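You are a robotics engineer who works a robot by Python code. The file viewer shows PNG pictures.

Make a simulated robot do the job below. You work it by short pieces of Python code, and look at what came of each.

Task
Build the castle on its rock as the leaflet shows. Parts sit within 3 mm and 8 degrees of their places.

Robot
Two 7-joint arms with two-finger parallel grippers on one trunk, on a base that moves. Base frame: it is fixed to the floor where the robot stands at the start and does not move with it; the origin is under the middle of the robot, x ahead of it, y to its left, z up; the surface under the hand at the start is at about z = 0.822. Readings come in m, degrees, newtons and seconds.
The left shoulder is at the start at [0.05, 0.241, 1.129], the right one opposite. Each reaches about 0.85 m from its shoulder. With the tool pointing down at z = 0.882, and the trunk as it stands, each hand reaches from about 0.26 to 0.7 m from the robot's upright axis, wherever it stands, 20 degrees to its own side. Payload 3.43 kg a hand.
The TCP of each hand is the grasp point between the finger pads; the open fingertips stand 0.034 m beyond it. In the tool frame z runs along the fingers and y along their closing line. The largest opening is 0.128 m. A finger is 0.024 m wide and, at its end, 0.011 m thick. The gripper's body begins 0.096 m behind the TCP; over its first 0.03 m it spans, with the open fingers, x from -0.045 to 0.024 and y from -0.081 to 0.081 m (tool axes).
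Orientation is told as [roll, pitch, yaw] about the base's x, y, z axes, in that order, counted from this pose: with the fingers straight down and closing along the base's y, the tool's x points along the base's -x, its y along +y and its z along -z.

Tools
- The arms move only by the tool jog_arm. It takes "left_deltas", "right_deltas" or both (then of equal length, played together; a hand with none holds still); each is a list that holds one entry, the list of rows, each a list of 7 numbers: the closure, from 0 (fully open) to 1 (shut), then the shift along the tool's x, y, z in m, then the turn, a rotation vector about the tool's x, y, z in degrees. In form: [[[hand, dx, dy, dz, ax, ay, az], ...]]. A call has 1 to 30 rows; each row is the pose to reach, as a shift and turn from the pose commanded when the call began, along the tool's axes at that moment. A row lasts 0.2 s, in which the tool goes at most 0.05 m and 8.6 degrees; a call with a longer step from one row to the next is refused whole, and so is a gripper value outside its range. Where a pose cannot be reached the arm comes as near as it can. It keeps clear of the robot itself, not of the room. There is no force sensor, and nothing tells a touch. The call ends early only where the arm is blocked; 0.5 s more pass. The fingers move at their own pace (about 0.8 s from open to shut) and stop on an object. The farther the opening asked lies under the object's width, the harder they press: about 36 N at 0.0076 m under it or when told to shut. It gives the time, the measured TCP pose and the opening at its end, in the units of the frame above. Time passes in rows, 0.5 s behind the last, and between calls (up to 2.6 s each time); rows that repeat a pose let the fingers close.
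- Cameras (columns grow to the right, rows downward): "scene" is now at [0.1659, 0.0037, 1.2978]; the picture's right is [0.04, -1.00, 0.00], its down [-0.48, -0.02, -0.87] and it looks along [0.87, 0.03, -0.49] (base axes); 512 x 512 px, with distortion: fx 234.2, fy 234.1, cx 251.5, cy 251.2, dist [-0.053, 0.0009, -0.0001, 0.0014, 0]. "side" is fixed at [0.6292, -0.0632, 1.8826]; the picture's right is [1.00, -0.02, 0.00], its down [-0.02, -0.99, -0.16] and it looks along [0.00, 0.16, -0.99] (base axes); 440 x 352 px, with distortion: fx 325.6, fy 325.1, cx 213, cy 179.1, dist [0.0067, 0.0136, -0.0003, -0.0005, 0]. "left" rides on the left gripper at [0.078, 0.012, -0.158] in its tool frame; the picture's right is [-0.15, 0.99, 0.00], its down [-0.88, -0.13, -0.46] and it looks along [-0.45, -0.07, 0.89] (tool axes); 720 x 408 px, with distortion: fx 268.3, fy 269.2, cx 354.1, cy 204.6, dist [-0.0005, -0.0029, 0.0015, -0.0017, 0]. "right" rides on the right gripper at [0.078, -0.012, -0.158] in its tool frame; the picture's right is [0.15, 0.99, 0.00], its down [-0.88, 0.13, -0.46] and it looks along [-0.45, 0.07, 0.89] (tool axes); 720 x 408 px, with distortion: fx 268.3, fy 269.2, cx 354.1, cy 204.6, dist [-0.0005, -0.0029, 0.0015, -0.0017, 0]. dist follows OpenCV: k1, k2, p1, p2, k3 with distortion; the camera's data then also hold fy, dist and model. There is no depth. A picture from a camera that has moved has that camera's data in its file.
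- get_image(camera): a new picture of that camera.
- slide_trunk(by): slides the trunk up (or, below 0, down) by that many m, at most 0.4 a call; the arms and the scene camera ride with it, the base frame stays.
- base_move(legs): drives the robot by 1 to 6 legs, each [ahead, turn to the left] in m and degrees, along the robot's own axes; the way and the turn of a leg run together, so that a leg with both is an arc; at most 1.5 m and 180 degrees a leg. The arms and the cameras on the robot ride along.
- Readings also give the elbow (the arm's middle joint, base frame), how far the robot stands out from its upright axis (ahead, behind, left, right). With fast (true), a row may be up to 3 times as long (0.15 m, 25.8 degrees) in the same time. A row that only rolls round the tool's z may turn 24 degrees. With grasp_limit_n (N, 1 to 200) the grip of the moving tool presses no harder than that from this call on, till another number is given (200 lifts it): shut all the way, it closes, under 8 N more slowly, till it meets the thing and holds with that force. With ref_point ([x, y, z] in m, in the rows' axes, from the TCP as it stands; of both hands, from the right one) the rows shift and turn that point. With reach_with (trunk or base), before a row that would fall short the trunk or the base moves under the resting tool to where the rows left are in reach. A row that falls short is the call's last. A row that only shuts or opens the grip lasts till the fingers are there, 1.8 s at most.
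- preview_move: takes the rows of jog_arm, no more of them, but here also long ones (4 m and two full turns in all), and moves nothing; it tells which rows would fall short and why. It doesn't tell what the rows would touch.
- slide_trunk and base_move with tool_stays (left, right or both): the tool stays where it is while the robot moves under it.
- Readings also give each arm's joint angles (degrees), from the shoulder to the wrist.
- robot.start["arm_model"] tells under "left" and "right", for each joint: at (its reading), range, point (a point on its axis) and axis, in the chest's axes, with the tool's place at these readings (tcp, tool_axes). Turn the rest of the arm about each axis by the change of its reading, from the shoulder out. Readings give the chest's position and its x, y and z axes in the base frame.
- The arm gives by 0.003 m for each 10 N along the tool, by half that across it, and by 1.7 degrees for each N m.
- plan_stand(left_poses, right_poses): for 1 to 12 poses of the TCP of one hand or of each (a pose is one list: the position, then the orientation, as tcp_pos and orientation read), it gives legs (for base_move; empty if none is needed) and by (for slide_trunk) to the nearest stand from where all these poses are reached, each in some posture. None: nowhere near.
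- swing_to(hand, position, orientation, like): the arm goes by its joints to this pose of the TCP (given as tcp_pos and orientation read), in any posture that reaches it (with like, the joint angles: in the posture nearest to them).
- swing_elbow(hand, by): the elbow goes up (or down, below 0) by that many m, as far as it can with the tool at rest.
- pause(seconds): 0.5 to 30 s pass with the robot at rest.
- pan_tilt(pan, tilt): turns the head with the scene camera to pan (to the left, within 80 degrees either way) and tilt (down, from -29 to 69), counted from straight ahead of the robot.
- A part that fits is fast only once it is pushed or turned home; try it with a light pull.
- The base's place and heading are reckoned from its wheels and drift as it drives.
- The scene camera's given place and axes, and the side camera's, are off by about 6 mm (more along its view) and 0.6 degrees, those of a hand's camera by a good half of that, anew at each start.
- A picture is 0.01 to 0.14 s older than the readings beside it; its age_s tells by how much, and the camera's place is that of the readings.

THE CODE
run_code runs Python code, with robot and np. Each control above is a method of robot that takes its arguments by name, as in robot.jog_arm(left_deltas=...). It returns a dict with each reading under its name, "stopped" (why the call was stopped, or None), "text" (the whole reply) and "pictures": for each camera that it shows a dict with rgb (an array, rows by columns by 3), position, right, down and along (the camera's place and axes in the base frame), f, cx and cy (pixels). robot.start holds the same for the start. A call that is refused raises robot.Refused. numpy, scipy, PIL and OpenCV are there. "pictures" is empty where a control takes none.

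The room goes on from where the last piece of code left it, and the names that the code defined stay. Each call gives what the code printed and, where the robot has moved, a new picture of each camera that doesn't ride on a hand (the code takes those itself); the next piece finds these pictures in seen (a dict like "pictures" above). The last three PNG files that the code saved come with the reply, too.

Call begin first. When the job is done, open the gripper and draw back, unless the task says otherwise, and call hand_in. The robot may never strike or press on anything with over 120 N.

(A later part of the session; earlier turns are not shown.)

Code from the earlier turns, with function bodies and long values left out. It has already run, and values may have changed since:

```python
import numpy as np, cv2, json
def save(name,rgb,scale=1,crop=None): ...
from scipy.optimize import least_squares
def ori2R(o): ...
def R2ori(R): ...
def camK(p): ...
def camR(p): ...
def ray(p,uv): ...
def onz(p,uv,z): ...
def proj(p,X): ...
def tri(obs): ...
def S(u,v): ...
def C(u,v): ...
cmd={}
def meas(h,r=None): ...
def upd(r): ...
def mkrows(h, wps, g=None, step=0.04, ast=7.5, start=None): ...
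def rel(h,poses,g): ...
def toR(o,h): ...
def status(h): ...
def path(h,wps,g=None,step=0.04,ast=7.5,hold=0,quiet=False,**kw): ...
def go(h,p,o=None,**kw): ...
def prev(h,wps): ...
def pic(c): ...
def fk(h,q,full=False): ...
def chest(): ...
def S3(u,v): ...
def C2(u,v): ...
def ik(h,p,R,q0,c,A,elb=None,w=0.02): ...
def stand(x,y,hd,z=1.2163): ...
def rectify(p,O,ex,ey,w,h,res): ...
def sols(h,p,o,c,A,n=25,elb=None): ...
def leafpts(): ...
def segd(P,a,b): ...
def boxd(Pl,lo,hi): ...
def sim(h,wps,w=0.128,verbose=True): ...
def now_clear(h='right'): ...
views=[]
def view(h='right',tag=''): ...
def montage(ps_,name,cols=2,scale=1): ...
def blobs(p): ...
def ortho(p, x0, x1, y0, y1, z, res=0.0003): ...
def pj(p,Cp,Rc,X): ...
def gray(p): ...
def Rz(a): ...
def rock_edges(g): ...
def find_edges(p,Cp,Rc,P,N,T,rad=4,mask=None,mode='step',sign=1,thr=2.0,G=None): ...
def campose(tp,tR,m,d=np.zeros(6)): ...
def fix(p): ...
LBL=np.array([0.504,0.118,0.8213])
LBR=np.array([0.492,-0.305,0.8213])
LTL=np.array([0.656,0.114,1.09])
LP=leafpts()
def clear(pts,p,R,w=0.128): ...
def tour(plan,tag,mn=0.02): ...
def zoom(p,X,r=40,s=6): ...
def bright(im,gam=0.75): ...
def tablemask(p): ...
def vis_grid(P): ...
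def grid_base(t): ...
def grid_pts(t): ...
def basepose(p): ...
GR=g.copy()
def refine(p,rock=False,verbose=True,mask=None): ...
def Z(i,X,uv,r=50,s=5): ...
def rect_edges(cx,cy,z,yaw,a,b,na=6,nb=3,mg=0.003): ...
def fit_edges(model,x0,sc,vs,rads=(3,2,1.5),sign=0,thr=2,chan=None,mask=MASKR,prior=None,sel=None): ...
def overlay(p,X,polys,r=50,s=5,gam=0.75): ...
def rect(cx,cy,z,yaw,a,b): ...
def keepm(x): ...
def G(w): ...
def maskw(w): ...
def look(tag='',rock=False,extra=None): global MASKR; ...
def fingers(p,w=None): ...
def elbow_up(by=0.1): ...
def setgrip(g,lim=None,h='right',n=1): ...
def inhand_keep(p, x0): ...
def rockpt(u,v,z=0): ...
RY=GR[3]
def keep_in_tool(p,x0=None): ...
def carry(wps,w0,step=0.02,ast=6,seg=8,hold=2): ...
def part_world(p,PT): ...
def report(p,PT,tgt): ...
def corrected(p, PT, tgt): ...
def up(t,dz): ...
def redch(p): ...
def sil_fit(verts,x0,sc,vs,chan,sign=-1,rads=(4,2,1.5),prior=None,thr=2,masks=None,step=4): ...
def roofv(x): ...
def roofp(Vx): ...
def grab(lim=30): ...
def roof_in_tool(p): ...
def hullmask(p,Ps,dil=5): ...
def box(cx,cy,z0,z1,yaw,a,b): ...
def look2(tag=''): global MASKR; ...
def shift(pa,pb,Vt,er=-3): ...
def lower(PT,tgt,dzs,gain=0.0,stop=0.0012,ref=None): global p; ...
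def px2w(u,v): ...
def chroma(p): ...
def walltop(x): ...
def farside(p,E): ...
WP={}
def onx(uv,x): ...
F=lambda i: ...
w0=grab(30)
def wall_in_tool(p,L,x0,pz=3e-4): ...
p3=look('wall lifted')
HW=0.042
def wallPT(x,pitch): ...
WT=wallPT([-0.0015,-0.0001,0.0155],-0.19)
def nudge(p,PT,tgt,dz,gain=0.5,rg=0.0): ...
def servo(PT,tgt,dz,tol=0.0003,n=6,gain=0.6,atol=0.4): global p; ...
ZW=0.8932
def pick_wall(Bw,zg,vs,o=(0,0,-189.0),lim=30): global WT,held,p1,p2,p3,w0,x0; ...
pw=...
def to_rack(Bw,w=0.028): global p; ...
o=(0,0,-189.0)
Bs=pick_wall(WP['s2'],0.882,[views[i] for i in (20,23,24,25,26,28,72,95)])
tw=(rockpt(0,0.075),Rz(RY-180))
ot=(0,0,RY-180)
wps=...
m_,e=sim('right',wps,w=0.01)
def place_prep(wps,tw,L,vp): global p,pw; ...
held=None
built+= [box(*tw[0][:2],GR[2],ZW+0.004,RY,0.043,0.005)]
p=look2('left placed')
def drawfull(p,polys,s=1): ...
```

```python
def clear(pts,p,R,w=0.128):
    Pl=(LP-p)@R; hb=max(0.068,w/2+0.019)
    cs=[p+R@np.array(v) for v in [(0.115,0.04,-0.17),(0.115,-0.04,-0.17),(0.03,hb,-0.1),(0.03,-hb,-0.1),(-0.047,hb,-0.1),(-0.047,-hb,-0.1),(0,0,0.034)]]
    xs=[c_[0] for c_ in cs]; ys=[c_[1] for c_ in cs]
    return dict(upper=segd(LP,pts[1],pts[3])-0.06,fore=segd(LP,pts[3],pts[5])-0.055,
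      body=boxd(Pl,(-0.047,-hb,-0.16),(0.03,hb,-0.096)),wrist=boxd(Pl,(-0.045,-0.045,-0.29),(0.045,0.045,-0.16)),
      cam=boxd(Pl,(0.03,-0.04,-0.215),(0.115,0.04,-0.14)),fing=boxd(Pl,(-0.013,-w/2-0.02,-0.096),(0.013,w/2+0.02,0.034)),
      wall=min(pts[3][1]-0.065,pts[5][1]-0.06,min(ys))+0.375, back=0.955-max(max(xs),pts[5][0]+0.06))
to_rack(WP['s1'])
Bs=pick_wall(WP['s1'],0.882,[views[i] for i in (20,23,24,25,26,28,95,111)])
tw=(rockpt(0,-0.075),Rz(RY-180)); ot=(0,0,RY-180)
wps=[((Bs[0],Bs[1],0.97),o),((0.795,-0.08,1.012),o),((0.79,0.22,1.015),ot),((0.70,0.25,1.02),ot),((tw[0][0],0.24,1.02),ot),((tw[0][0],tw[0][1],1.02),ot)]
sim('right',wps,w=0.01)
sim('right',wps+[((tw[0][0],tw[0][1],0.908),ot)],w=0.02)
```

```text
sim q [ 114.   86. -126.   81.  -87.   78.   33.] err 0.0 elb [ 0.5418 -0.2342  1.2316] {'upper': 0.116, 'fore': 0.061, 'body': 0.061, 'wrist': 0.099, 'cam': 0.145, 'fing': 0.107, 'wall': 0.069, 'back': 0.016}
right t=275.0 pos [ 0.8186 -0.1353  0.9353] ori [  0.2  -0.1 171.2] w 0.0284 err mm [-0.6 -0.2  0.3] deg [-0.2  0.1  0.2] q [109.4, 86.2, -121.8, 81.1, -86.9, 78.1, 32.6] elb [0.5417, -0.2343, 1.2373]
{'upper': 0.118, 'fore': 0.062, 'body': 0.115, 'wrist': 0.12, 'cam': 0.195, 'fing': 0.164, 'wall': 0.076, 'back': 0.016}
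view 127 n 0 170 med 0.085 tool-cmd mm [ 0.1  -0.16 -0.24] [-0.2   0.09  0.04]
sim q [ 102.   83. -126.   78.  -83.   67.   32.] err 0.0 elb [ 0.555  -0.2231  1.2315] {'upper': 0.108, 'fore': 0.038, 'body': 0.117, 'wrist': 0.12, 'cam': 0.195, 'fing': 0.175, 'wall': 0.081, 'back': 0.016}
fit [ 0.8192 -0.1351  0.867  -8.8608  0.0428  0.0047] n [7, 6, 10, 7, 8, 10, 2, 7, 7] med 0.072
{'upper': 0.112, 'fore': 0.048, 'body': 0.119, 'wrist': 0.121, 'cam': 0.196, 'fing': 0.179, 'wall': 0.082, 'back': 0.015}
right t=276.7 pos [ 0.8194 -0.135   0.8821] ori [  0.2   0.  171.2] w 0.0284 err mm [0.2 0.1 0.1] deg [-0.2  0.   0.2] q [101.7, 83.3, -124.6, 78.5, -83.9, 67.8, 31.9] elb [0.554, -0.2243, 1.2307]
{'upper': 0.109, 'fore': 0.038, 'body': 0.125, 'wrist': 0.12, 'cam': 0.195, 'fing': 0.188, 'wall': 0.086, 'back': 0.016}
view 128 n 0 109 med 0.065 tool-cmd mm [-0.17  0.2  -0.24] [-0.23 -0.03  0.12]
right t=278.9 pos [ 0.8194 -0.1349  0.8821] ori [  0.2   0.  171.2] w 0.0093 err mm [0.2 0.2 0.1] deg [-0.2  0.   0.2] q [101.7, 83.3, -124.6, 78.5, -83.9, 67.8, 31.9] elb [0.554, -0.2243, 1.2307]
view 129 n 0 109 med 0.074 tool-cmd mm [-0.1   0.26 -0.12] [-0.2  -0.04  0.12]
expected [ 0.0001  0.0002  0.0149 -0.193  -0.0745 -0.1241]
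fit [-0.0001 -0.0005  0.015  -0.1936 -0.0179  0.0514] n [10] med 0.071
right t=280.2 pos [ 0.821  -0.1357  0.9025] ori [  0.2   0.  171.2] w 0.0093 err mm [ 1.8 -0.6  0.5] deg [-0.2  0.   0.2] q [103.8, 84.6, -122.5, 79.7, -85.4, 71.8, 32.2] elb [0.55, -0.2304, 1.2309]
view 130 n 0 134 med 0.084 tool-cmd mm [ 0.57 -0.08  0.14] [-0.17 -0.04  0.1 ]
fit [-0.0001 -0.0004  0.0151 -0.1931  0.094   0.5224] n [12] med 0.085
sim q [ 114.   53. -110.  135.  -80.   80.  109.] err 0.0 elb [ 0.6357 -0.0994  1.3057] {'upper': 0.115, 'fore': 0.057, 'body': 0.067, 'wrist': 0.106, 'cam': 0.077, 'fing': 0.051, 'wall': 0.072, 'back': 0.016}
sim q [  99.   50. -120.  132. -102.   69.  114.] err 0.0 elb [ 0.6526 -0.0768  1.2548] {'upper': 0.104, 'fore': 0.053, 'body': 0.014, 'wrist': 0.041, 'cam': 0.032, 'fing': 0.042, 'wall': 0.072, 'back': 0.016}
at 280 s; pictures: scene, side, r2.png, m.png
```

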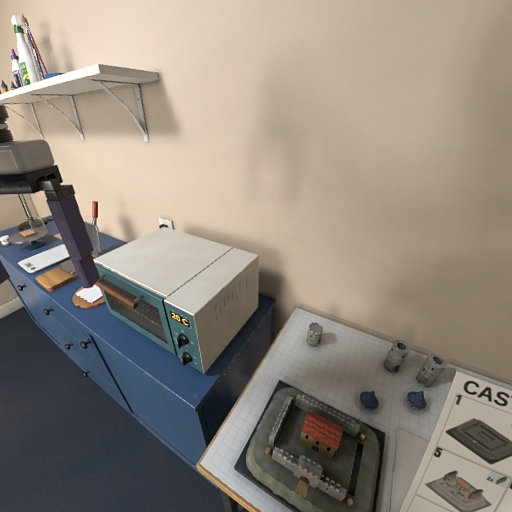

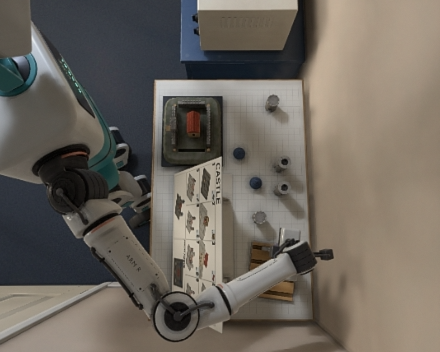

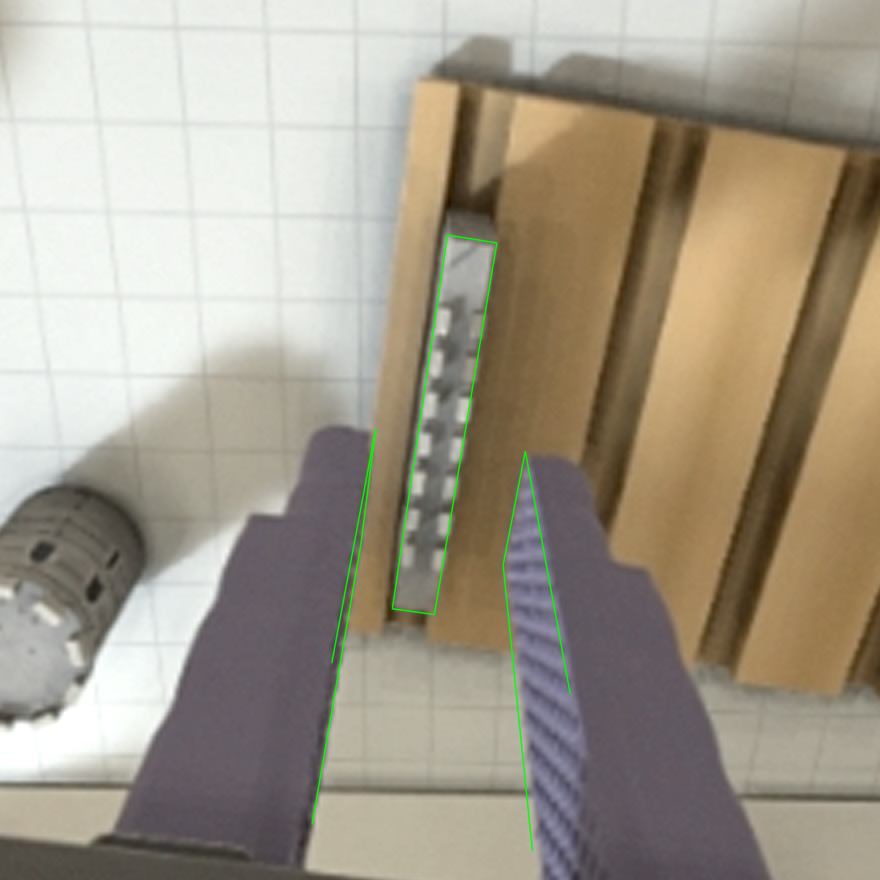

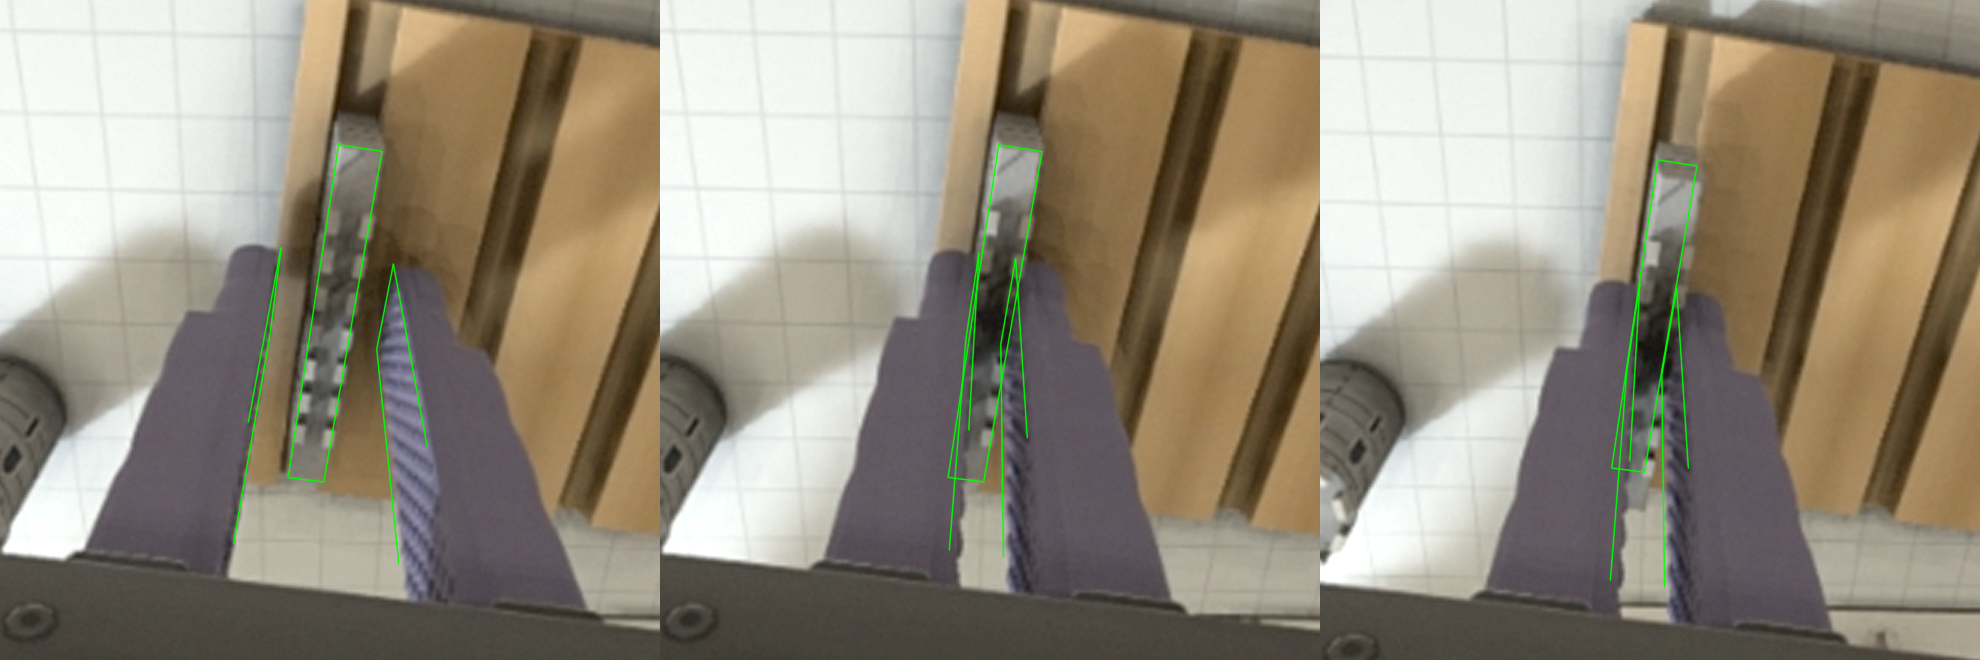

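```python
ok=carry(wps,w0,step=0.022)
elbow_up(0.06)
if ok: place_prep([((tw[0][0],tw[0][1],0.965),ot)],tw,0.043,rockpt(0.03,-0.075))
```

```text
right t=289.9 pos [0.5655 0.1895 1.0194] ori [  0.1   0.1 178.6] w 0.0093 err mm [ 0.9  1.1 -0.6] deg [-0.1 -0.1  0.2] q [113.9, 53.0, -109.5, 135.0, -80.0, 80.2, 109.4] elb [0.6378, -0.0974, 1.307]
right t=291.0 pos [0.5654 0.1896 1.0194] ori [  0.1   0.1 178.6] w 0.0093 err mm [ 0.8  1.2 -0.6] deg [-0.1 -0.1  0.2] q [132.2, 46.3, -129.5, 134.9, -73.6, 66.8, 106.1] elb [0.6144, -0.0839, 1.3692]
{'upper': 0.202, 'fore': 0.148, 'body': 0.067, 'wrist': 0.105, 'cam': 0.077, 'fing': 0.052, 'wall': 0.226, 'back': 0.274}
right t=292.1 pos [0.5636 0.1884 0.9657] ori [  0.1   0.1 178.6] w 0.0093 err mm [-1.   0.   0.7] deg [-0.1 -0.1  0.2] q [117.7, 47.9, -126.3, 135.0, -87.2, 66.9, 111.5] elb [0.6422, -0.0795, 1.3192]
{'upper': 0.161, 'fore': 0.101, 'body': 0.043, 'wrist': 0.067, 'cam': 0.036, 'fing': 0.047, 'wall': 0.233, 'back': 0.276}
view 131 n 0 63 med 0.088 tool-cmd mm [-0.14  0.26  0.12] [-0.08 -0.13  0.16]
   in-hand shift px [ 0.068  -0.1831] cc 0.85
   part-target mm [ 0.05  0.28 46.58] deg [-0.08 -0.06  0.16]
view 132 n 0 58 med 0.094 tool-cmd mm [ 0.3   0.15 -0.69] [-0.15 -0.15  0.22]
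   part-target mm [ 0.46 -0.12 11.31] deg [-0.11 -0.05  0.14]
{'upper': 0.135, 'fore': 0.072, 'body': 0.025, 'wrist': 0.051, 'cam': 0.032, 'fing': 0.047, 'wall': 0.237, 'back': 0.275}
view 133 n 0 58 med 0.067 tool-cmd mm [0.85 0.02 0.02] [-0.15 -0.15  0.27]
   part-target mm [ 0.74 -0.18  2.02] deg [-0.11 -0.05  0.19]
view 134 n 0 59 med 0.083 tool-cmd mm [-0.03  0.27 -0.16] [-0.14 -0.16  0.25]
   part-target mm [-0.57  0.19  1.84] deg [-0.1  -0.06  0.17]
view 135 n 0 58 med 0.067 tool-cmd mm [-0.08 -0.34 -0.35] [-0.14 -0.12  0.25]
   part-target mm [-0.31 -0.54  1.65] deg [-0.1  -0.02  0.17]
view 136 n 0 58 med 0.077 tool-cmd mm [ 0.66 -0.33  0.53] [-0.15 -0.12  0.24]
   part-target mm [ 0.6  -0.21  2.53] deg [-0.11 -0.02  0.16]
view 137 n 0 58 med 0.084 tool-cmd mm [0.64 0.29 0.4 ] [-0.15 -0.15  0.26]
   part-target mm [0.26 0.53 2.4 ] deg [-0.11 -0.05  0.18]
view 138 n 0 58 med 0.077 tool-cmd mm [0.75 0.76 0.38] [-0.14 -0.14  0.25]
   part-target mm [0.21 0.69 2.38] deg [-0.1  -0.04  0.17]
False
at 297 s; pictures: scene, side, r.png
```

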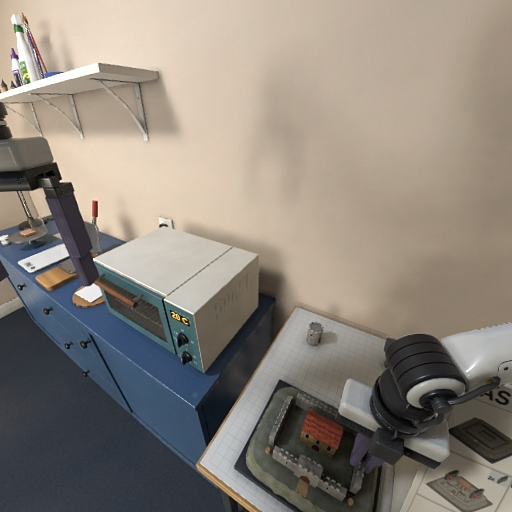

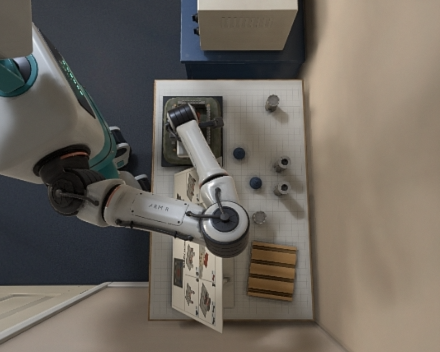

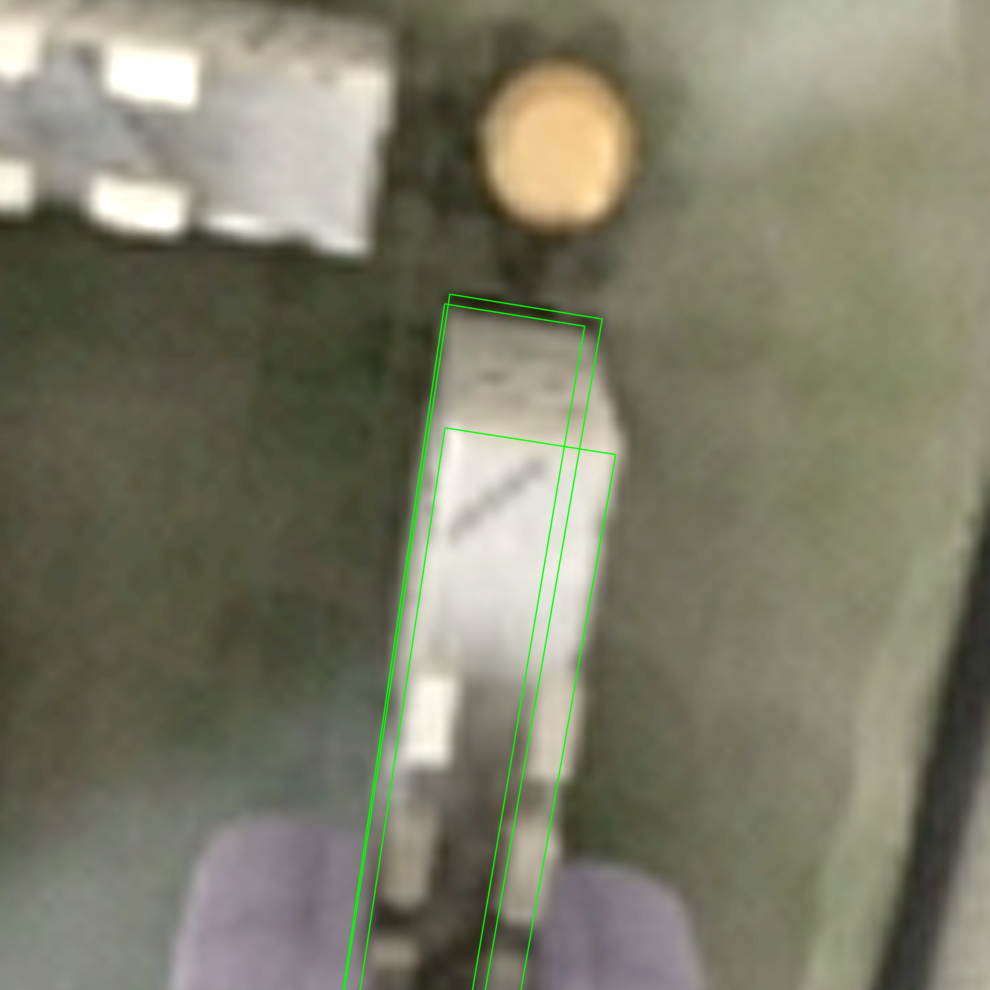

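```python
lower(WT,tw,[0.0005],gain=0.4,ref=pw)
lower(WT,tw,[-0.002,-0.004,-0.007,-0.009,-0.011,-0.013],ref=pw); now_clear()
save('r.png',overlay(p,rockpt(0.01,-0.075),[rect(*tw[0],RY,0.0435,0.0055)],70,7))
```

```text
view 139 n 0 58 med 0.073 tool-cmd mm [0.83 0.15 0.09] [-0.14 -0.15  0.24]
 dz 0.5 w 0.0093
   part-target mm [ 0.21 -0.19  0.59] deg [-0.1  -0.05  0.16]
   in-hand shift px [0.0522 0.0308] cc 0.97
view 140 n 0 57 med 0.089 tool-cmd mm [ 0.83  0.37 -0.06] [-0.14 -0.13  0.24]
 dz -2.0 w 0.0093
   part-target mm [ 0.19  0.02 -2.06] deg [-0.1  -0.03  0.16]
   in-hand shift px [0.0515 0.0205] cc 0.97
view 141 n 0 56 med 0.084 tool-cmd mm [ 0.09  0.02 -0.39] [-0.15 -0.15  0.23]
 dz -4.0 w 0.0093
   part-target mm [-0.52 -0.33 -4.39] deg [-0.11 -0.05  0.14]
   in-hand shift px [0.0227 0.0251] cc 0.96
view 142 n 0 55 med 0.069 tool-cmd mm [ 0.28  0.06 -0.12] [-0.12 -0.12  0.22]
 dz -7.0 w 0.0093
   part-target mm [-0.37 -0.26 -7.12] deg [-0.08 -0.02  0.14]
   in-hand shift px [ 0.0242 -0.0982] cc 0.96
view 143 n 0 50 med 0.084 tool-cmd mm [ 0.02 -0.03 -0.47] [-0.15 -0.15  0.21]
 dz -9.0 w 0.0093
   part-target mm [-0.6  -0.38 -9.47] deg [-0.1  -0.04  0.13]
   in-hand shift px [ 0.0238 -0.0667] cc 0.95
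view 144 n 0 51 med 0.072 tool-cmd mm [-0.07 -0.07  0.47] [-0.16 -0.14  0.26]
 dz -11.0 w 0.0093
   part-target mm [ -0.71  -0.43 -10.53] deg [-0.12 -0.04  0.18]
   in-hand shift px [ 0.0352 -0.0894] cc 0.95
view 145 n 0 51 med 0.083 tool-cmd mm [-0.09 -0.05  2.43] [-0.15 -0.15  0.25]
 dz -13.0 w 0.0093
   part-target mm [ -0.71  -0.4  -10.57] deg [-0.11 -0.05  0.17]
   in-hand shift px [ 0.0225 -0.0486] cc 0.94
contact
{'upper': 0.119, 'fore': 0.056, 'body': 0.015, 'wrist': 0.043, 'cam': 0.033, 'fing': 0.047, 'wall': 0.241, 'back': 0.276}
at 301 s; pictures: scene, side, r.png
```

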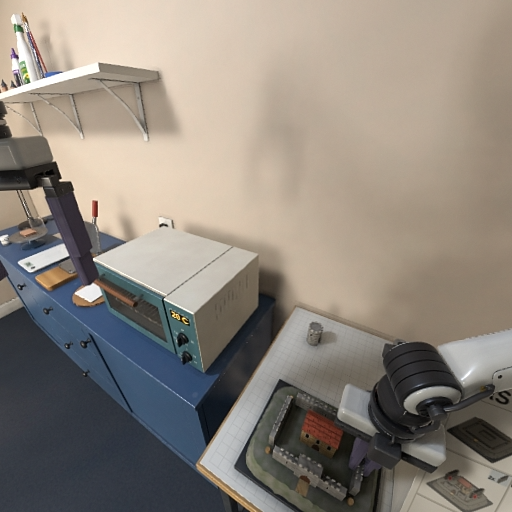

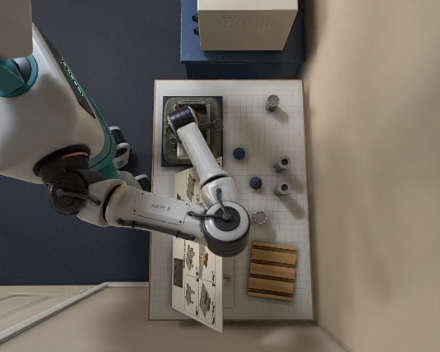

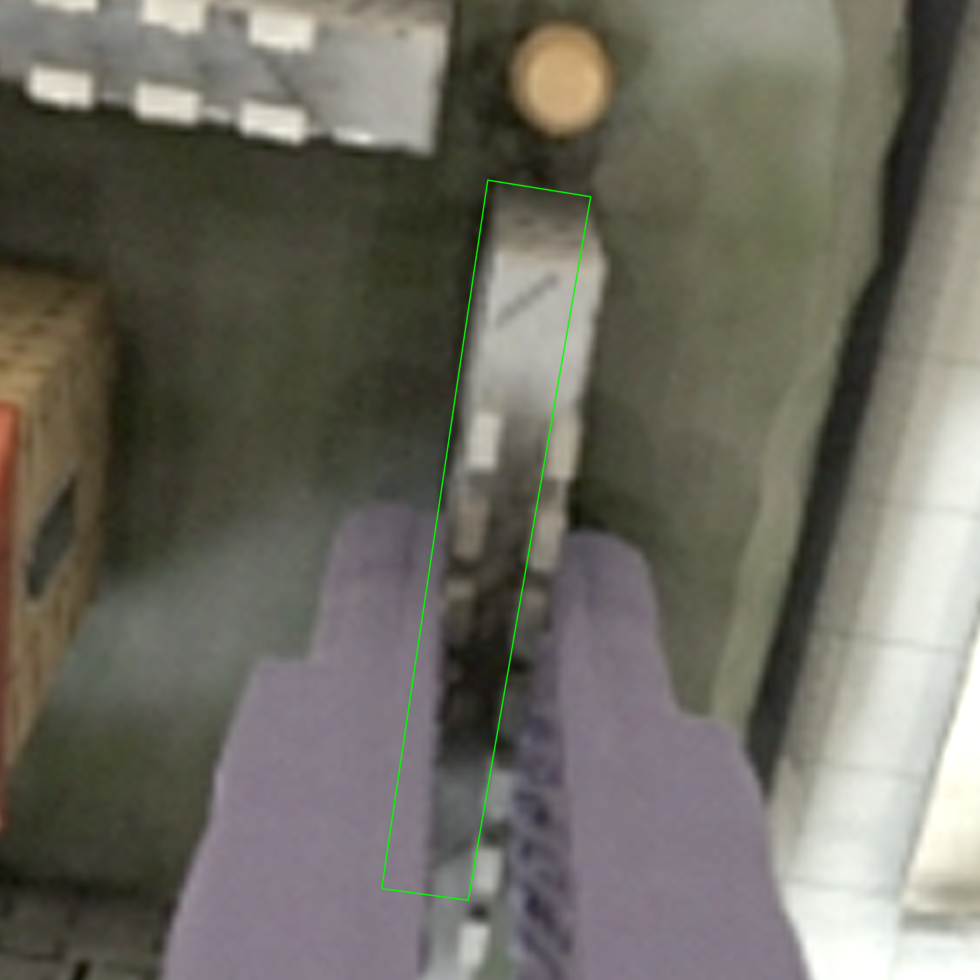

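```python
go('right',*nudge(p,WT,tw,-0.0103,0.6),hold=1,quiet=True); p=look2(); report(p,WT,tw)
setgrip(G(0.018),n=2); held=None
go('right',cmd['right'][0]+[0,0,0.05],step=0.015,hold=0,quiet=True)
go('right',(0.565,0.26,1.0),step=0.025,hold=1,g=G(0.018))
built+= [box(*tw[0][:2],GR[2],ZW+0.004,RY,0.043,0.005)]
go('right',(0.57,0.265,1.0),(0,0,-91.6),g=0.0,hold=2)
p=look2('walls placed')
wl=[rect(*rockpt(u,v)[:2],ZW,RY,a,b) for u,v,a,b in [(.055,0,.005,.063),(-.055,0,.005,.063),(0,.075,.043,.005),(0,-.075,.043,.005)]]
save('r.png',overlay(p,rockpt(0,0,0.02),wl,120,4))
# towers in earlier views
TX={'tallA':(0.853,0.135),'tallB':(0.849,0.056),'shortA':(0.835,0.346),'shortB':(0.775,-0.03)}
rows=[]
for k,ids in dict(tallA=(2,9,15,19,20,32),tallB=(6,15,17,18,19,25),shortA=(3,15,19,20,32,56),shortB=(0,6,14,15,19,25)).items():
    rows+=[bright(zoom(views[i],(*TX[k],0.85),50,3)) for i in ids]
montage(rows,'m.png',cols=6)
```

```text
view 146 n 0 50 med 0.059 tool-cmd mm [ 0.34  0.01 -0.27] [-0.15 -0.05  0.24]
   part-target mm [  0.05  -0.1  -10.57] deg [-0.11  0.05  0.16]
right t=302.0 pos [0.5646 0.1879 0.9081] ori [  0.1   0.  178.3] w 0.0181 err mm [ 0.4 -0.4 -0.1] deg [-0.1 -0.  -0. ] q [104.8, 47.7, -125.3, 132.7, -99.4, 65.7, 115.0] elb [0.6565, -0.068, 1.2699]
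right t=304.5 pos [0.5648 0.2599 0.9996] ori [  0.2   0.  178.3] w 0.0181 err mm [-0.2 -0.1 -0.4] deg [-0.2 -0.  -0. ] q [113.3, 36.6, -112.8, 124.0, -78.8, 73.2, 113.0] elb [0.6515, -0.012, 1.3213]
right t=307.6 pos [0.5708 0.2652 1.0006] ori [  0.   -0.3 -91.4] w 0.1277 err mm [0.8 0.2 0.6] deg [-0.3  0.   0.2] q [108.7, 37.1, -108.4, 122.4, -80.7, 76.7, 22.5] elb [0.6585, -0.0129, 1.3048]
view 147 n 0 240 med 0.05 tool-cmd mm [0.83 0.79 0.23] [-0.29  0.06  0.24]
at 308 s; pictures: scene, side, r.png, m.png
```

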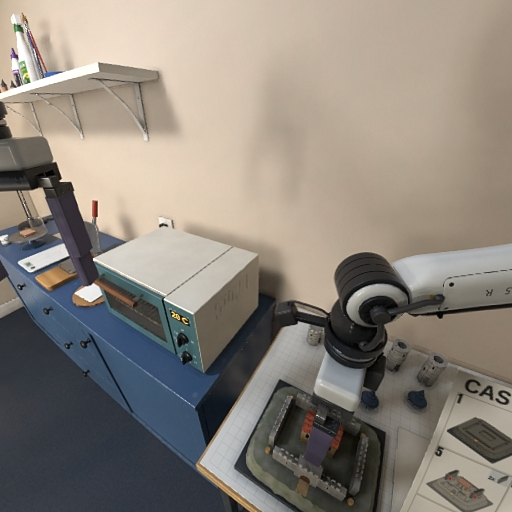

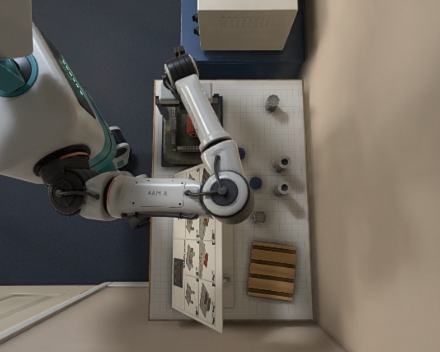

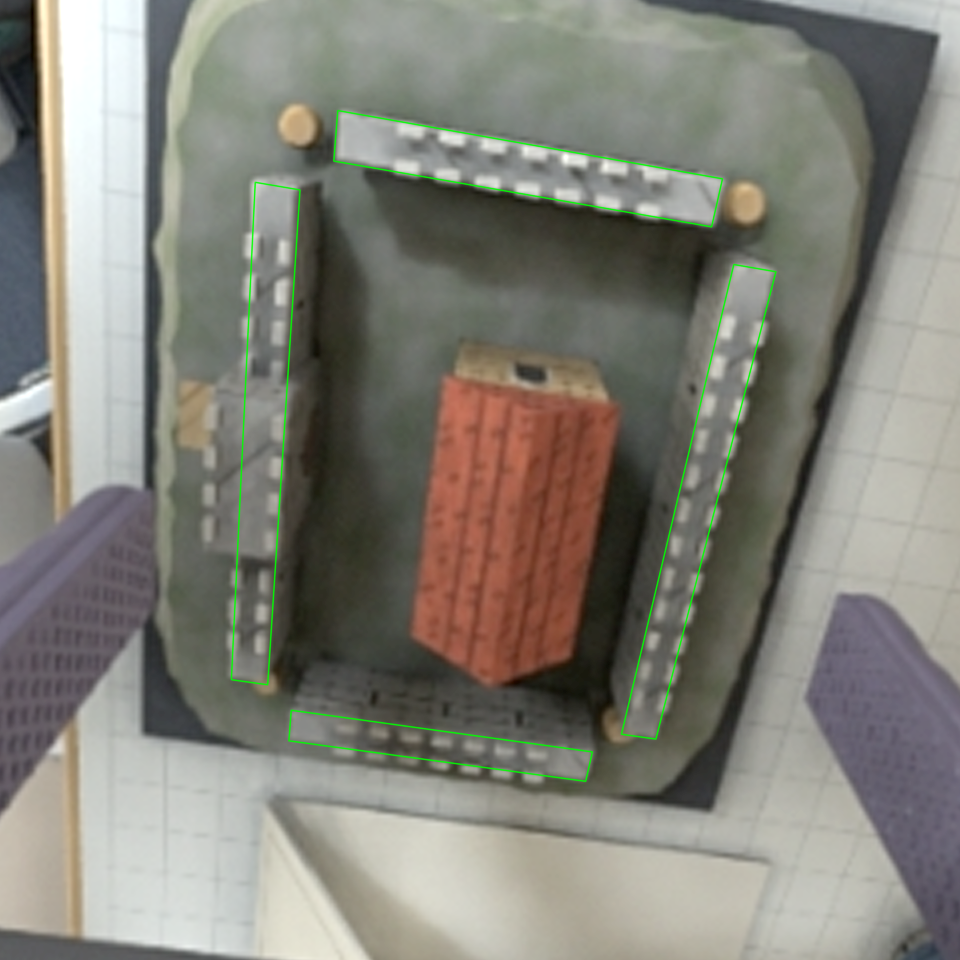

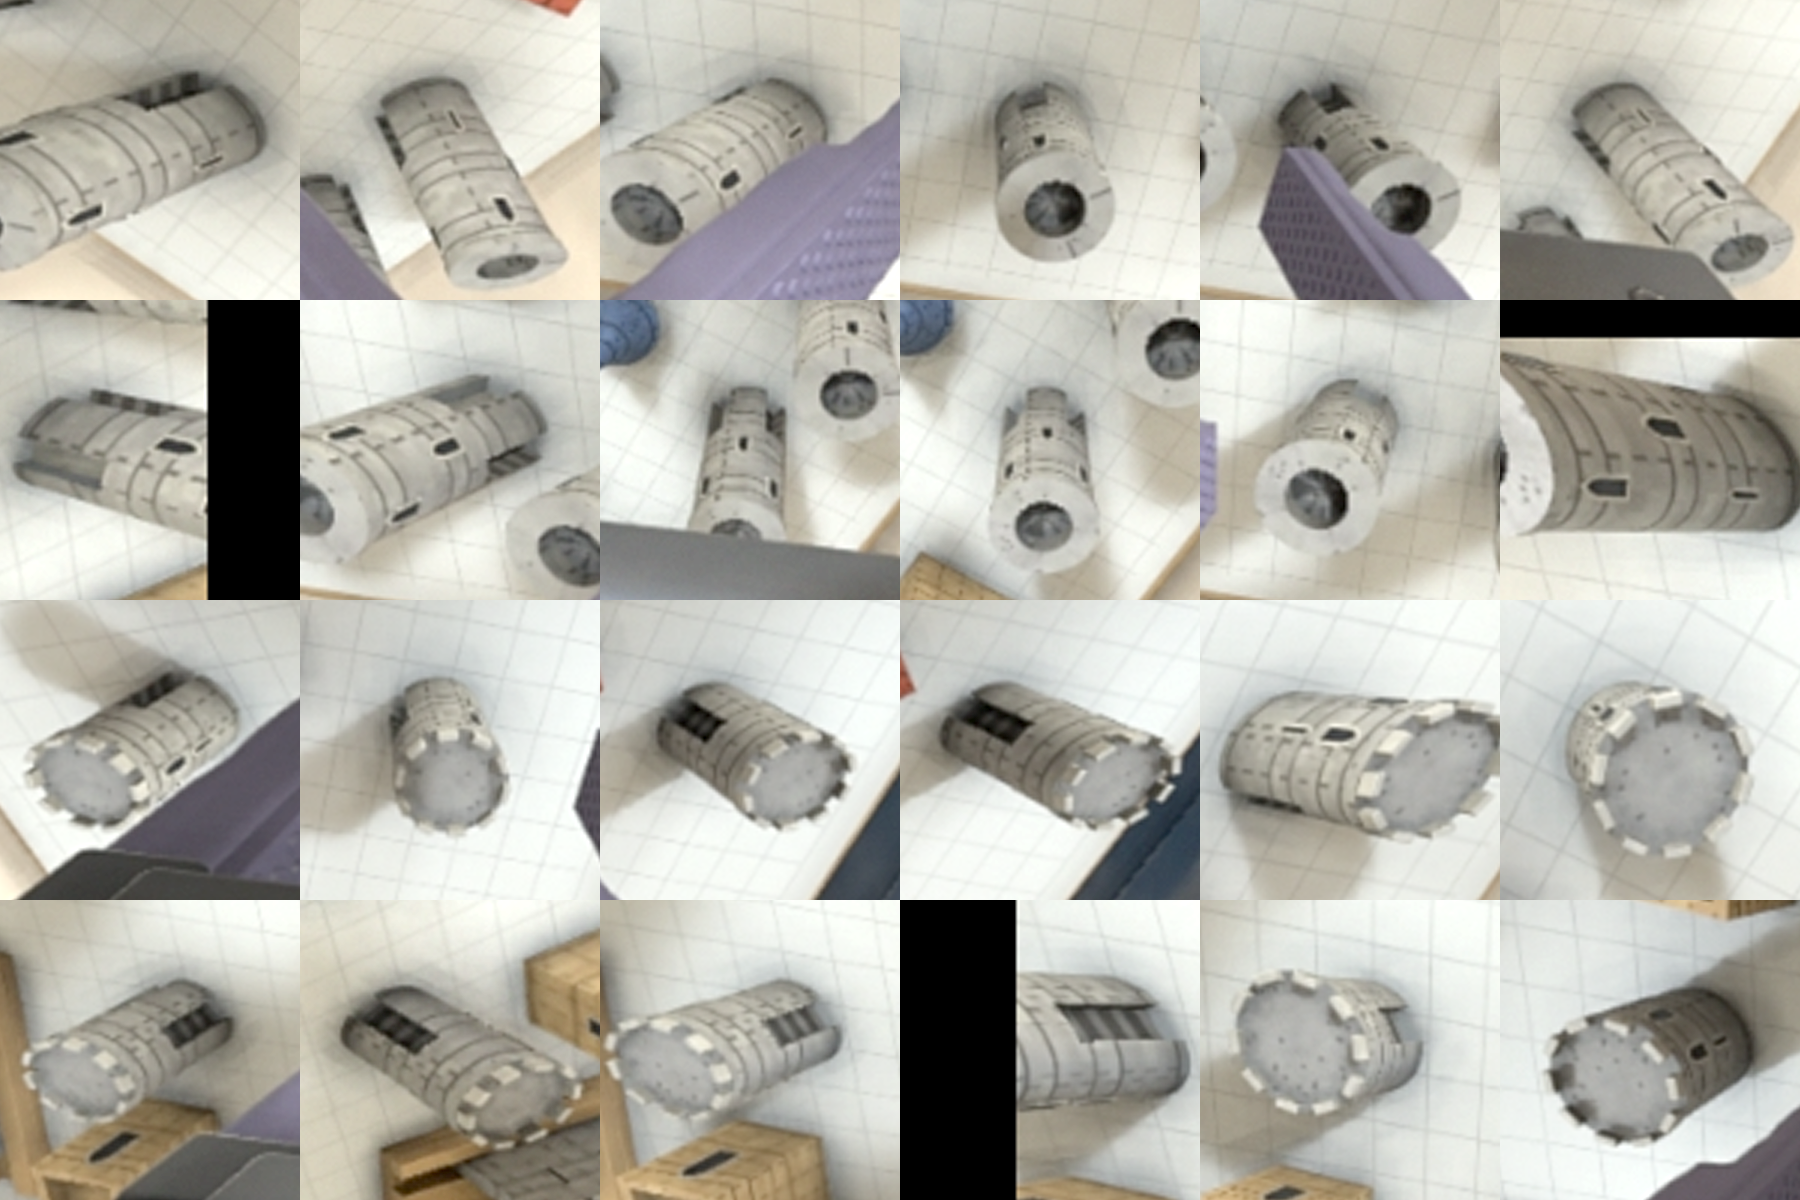

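```python
for q in views:
    if 'mask' not in q: q['mask']=maskw(q['w'])
def circ(cx,cy,z,r,n=24):
    a=np.linspace(0,2*np.pi,n,endpoint=False); N=np.c_[np.cos(a),np.sin(a),0*a]
    return N*r+np.array([cx,cy,z]),N,np.c_[-np.sin(a),np.cos(a),0*a]
def ring(cx,cy,z,r): P=circ(cx,cy,z,r,48)[0]; return np.r_[P,P[:1]]
def ZZ(i,k,uv,col,row): return Z(i,(*TX[k],0.85),(uv[0]-300*col,uv[1]-300*row),50,3)
print('tallA',tri([ZZ(9,'tallA',(507,266),1,0),ZZ(15,'tallA',(648,214),2,0),ZZ(19,'tallA',(1055,208),3,0),ZZ(32,'tallA',(1740,252),5,0)]))
print('tallB',tri([ZZ(18,'tallB',(1045,525),3,1),ZZ(19,'tallB',(1316,497),4,1)]))
print('shortA',tri([ZZ(3,'shortA',(85,776),0,2),ZZ(15,'shortA',(451,782),1,2),ZZ(19,'shortA',(795,778),2,2),ZZ(20,'shortA',(1117,777),3,2),ZZ(56,'shortA',(1672,775),5,2)]))
print('shortB',tri([ZZ(0,'shortB',(84,1076),0,3),ZZ(14,'shortB',(672,1063),2,3),ZZ(19,'shortB',(1304,1040),4,3),ZZ(25,'shortB',(1620,1077),5,3)]))
```

```text
tallA (array([0.853 , 0.1326, 0.9051]), array([0.0002, 0.0001, 0.0006, 0.0005]))
tallB (array([0.8485, 0.052 , 0.9019]), array([0.0003, 0.0003]))
shortA (array([0.8341, 0.3424, 0.8795]), array([0.0022, 0.0005, 0.0003, 0.0012, 0.0017]))
shortB (array([ 0.7721, -0.034 ,  0.8765]), array([0.0003, 0.0013, 0.001 , 0.0014]))
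at 308 s; pictures: none, as the robot has not moved
```

```python
def segvis(p,X,obst):
    # True where line camera->X is free of the listed vertical cylinders (cx,cy,r,ztop)
    ok=np.ones(len(X),bool); ts_=np.linspace(0.0,0.6,40)
    Pp=X[:,None,:]+(p['C']-X)[:,None,:]*ts_[None,:,None]
    for cx,cy,r,zt in obst: ok&=~((np.hypot(Pp[...,0]-cx,Pp[...,1]-cy)<r)&(Pp[...,2]<zt)).any(1)
    return ok
def cyl_fit(x0,vs,hole=None,zlo=0.856,rads=(3,2,1.5),obst=[],ztop=None,prior=[5e-3]*4):
    # x: cx,cy,ztop,r (+ r_hole)
    x=np.array(list(x0)+([hole] if hole else []),float); x00=x.copy(); pr_=np.array(list(prior)+([2e-3] if hole else []))
    def mod(x,p):
        d=np.array([x[0],x[1]])-p['C'][:2]; D_=np.linalg.norm(d); P=[];N=[];T=[]
        if D_>x[3]*2.5:
            a0=np.arctan2(-d[1],-d[0]); da=np.arccos(x[3]/D_)
            for s in(-1,1):
                n=np.array([np.cos(a0+s*da),np.sin(a0+s*da),0])
                for z in np.linspace(zlo,x00[2]-0.006,5): P.append(np.array([x[0],x[1],z])+n*x[3]);N.append(n);T.append((0,0,1.))
        else:
            for i in range(10): P.append((0,0,5.));N.append((1.,0,0));T.append((0,1.,0))
        E=[np.array(P),np.array(N),np.array(T)]
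        if hole:
            for r in (x[4],x[3]): E=[np.r_[a,b] for a,b in zip(E,circ(x[0],x[1],x[2],r,16))]
        return E
    for rad in rads:
        obs=[]
        for p in vs:
            fix(p); E=mod(x,p); o=find_edges(p,p['C'],p['R'],*E,rad=rad,mask=p['mask'],sign=0,thr=2.5)
            if len(o): o=o[segvis(p,E[0][o[:,0].astype(int)],obst)]
            obs.append(o)
        def f(y):
            y=y*1e-3
            return np.concatenate([((pj(p,p['C'],p['R'],mod(y,p)[0][o[:,0].astype(int)])-o[:,1:3])*o[:,3:5]).sum(1)/0.3 for p,o in zip(vs,obs) if len(o)]+[(y-x00)/pr_])
        s=least_squares(f,x*1e3,loss='cauchy'); x=s.x*1e-3
    print('cyl',np.round(x,5),[len(o) for o in obs],round(float(np.median(np.abs(s.fun)))*.3,3)); return x
TW={'tallA':[0.853,0.1326,0.905,0.018],'tallB':[0.8485,0.052,0.905,0.018],'shortA':[0.8341,0.3424,0.877,0.018],'shortB':[0.7721,-0.034,0.877,0.018]}
TV=dict(tallA=(2,9,15,17,18,19,20,23,28,32,55,57,76),tallB=(6,15,17,18,19,20,21,23,25,28,33),shortA=(3,5,8,9,10,14,15,19,20,32,55,76,147),shortB=(0,6,14,15,18,19,23,25,27,28))
for k in TW:
    ob=[(*TW[j][:2],0.021,TW[j][2]+0.005) for j in TW if j!=k]
    TW[k]=cyl_fit(TW[k],[views[i] for i in TV[k]],hole=0.009 if 'tall' in k else None,obst=ob)
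def unwrap(p,x,z0=0.815,z1=0.91,res=0.0004,minc=0.25):
    fix(p); a=np.radians(np.arange(-180,180,1.0)); zs=np.arange(z1,z0,-res)
    Nn=np.stack([np.cos(a),np.sin(a),0*a],1); X=(np.array([x[0],x[1],0])+Nn*x[3])[None]+zs[:,None,None]*np.array([0,0,1.])
    uv=pj(p,p['C'],p['R'],X.reshape(-1,3)).reshape(len(zs),360,2).astype(np.float32)
    im=cv2.remap(bright(p['rgb']),uv[...,0],uv[...,1],cv2.INTER_CUBIC)
    d=p['C'][:2]-X[0,:,:2]; cs=(d*Nn[:,:2]).sum(1)/np.linalg.norm(d,axis=1); im[:,cs<minc]=0
    for t_ in range(0,360,10): im[:(14 if t_%90==0 else 8 if t_%30==0 else 4),t_]=(0,255,0)
    return im
rows=[]
for k,ids in dict(tallA=(2,9,19,20,23),tallB=(6,15,17,20,23),shortA=(3,32,19,20,14),shortB=(0,6,14,15,19)).items():
    rows+=[unwrap(views[i],TW[k]) for i in ids]
montage(rows,'m.png',cols=5)
```

```text
cyl [0.8531 0.1322 0.9053 0.0198 0.0102] [20, 40, 18, 33, 38, 40, 10, 39, 40, 17, 0, 34, 23] 0.182
cyl [0.8476 0.0528 0.9052 0.0198 0.0102] [3, 39, 6, 41, 37, 40, 35, 34, 29, 39, 39] 0.18
cyl [0.8345 0.3432 0.877  0.0192] [5, 10, 10, 3, 10, 10, 10, 10, 10, 10, 0, 8, 9] 0.15
cyl [ 0.7729 -0.034   0.877   0.0194] [9, 9, 10, 2, 8, 6, 10, 10, 10, 10] 0.228
at 308 s; pictures: m.png
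```

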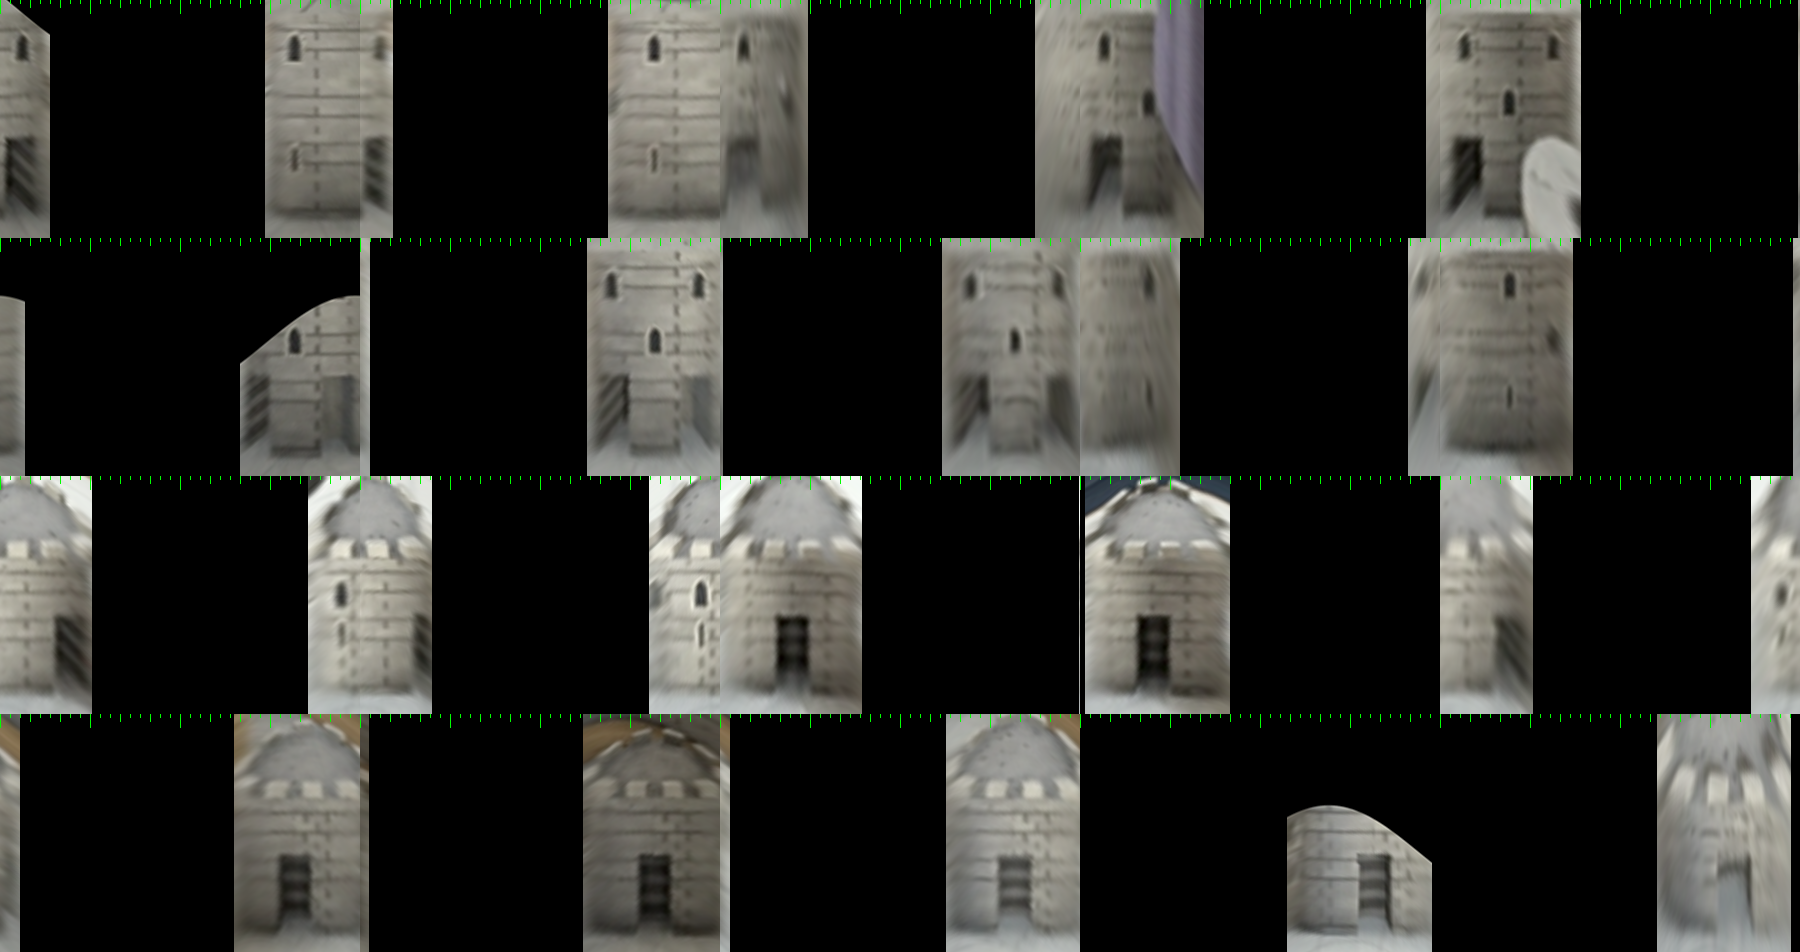

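```python
def az(a): return np.array([np.cos(np.radians(a)),np.sin(np.radians(a)),0])
nB=len(views)
xB=TW['tallB']
plan=[((0.72,0.25,1.01),(0,0,-91.6),0),(np.r_[xB[:2],0.965]+az(115)*0.07,(0,0,-65),1),(np.r_[xB[:2],0.965]+az(160)*0.045,(0,0,-20),1),(np.r_[xB[:2],0.965]+az(72)*0.0+[-0.012,0.06,0],(0,0,-105),1),(np.r_[xB[:2],0.955],(0,0,-110),1)]
for p_,o,t_ in plan:
    m_,e=sim('right',[(p_,o)],w=0.064)
    if m_<0.015 or e>0.001: print('skip'); continue
    go('right',p_,o,hold=2,g=G(0.064),quiet=True)
    if t_: look('tallB')
now_clear()
montage([bright(zoom(q,(*xB[:2],0.86),55,4)) for q in views[nB:]],'m.png',cols=4)
save('r.png',np.hstack([unwrap(q,xB,res=0.0003) for q in views[nB:]]))
```

```text
sim q [ 107.   43. -109.   98.  -79.   81.   -7.] err 0.0 elb [ 0.658  -0.0409  1.2905] {'upper': 0.135, 'fore': 0.12, 'body': 0.092, 'wrist': 0.123, 'cam': 0.179, 'fing': 0.125, 'wall': 0.268, 'back': 0.166}
sim q [ 102.   58. -112.   87.  -83.   79.  -59.] err 0.0 elb [ 0.6378 -0.1178  1.2578] {'upper': 0.108, 'fore': 0.101, 'body': 0.05, 'wrist': 0.096, 'cam': 0.107, 'fing': 0.08, 'wall': 0.192, 'back': 0.056}
view 148 n 0 173 med 0.029 tool-cmd mm [ 0.75  0.37 -0.98] [-0.07 -0.15  0.01]
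sim q [ 102.   67. -111.   93.  -86.   80. -106.] err 0.0 elb [ 0.6143 -0.1587  1.2511] {'upper': 0.105, 'fore': 0.092, 'body': 0.087, 'wrist': 0.099, 'cam': 0.033, 'fing': 0.114, 'wall': 0.151, 'back': 0.058}
view 149 n 0 289 med 0.064 tool-cmd mm [ 0.01  0.72 -0.57] [-0.01 -0.24  0.07]
sim q [ 103.   56. -114.   82.  -81.   78.  -23.] err 0.0 elb [ 0.64   -0.1084  1.2582] {'upper': 0.105, 'fore': 0.093, 'body': 0.09, 'wrist': 0.099, 'cam': 0.038, 'fing': 0.117, 'wall': 0.158, 'back': 0.046}
view 150 n 0 157 med 0.08 tool-cmd mm [0.43 0.47 0.23] [-0.12  0.15 -0.06]
sim q [ 100.   63. -113.   81.  -83.   78.  -25.] err 0.0 elb [ 0.6259 -0.1411  1.252 ] {'upper': 0.104, 'fore': 0.095, 'body': 0.106, 'wrist': 0.133, 'cam': 0.155, 'fing': 0.135, 'wall': 0.169, 'back': 0.03}
view 151 n 0 113 med 0.069 tool-cmd mm [ 0.31 -0.24  0.18] [0.01 0.1  0.24]
{'upper': 0.102, 'fore': 0.094, 'body': 0.115, 'wrist': 0.14, 'cam': 0.165, 'fing': 0.146, 'wall': 0.17, 'back': 0.03}
at 317 s; pictures: scene, side, m.png, r.png
```

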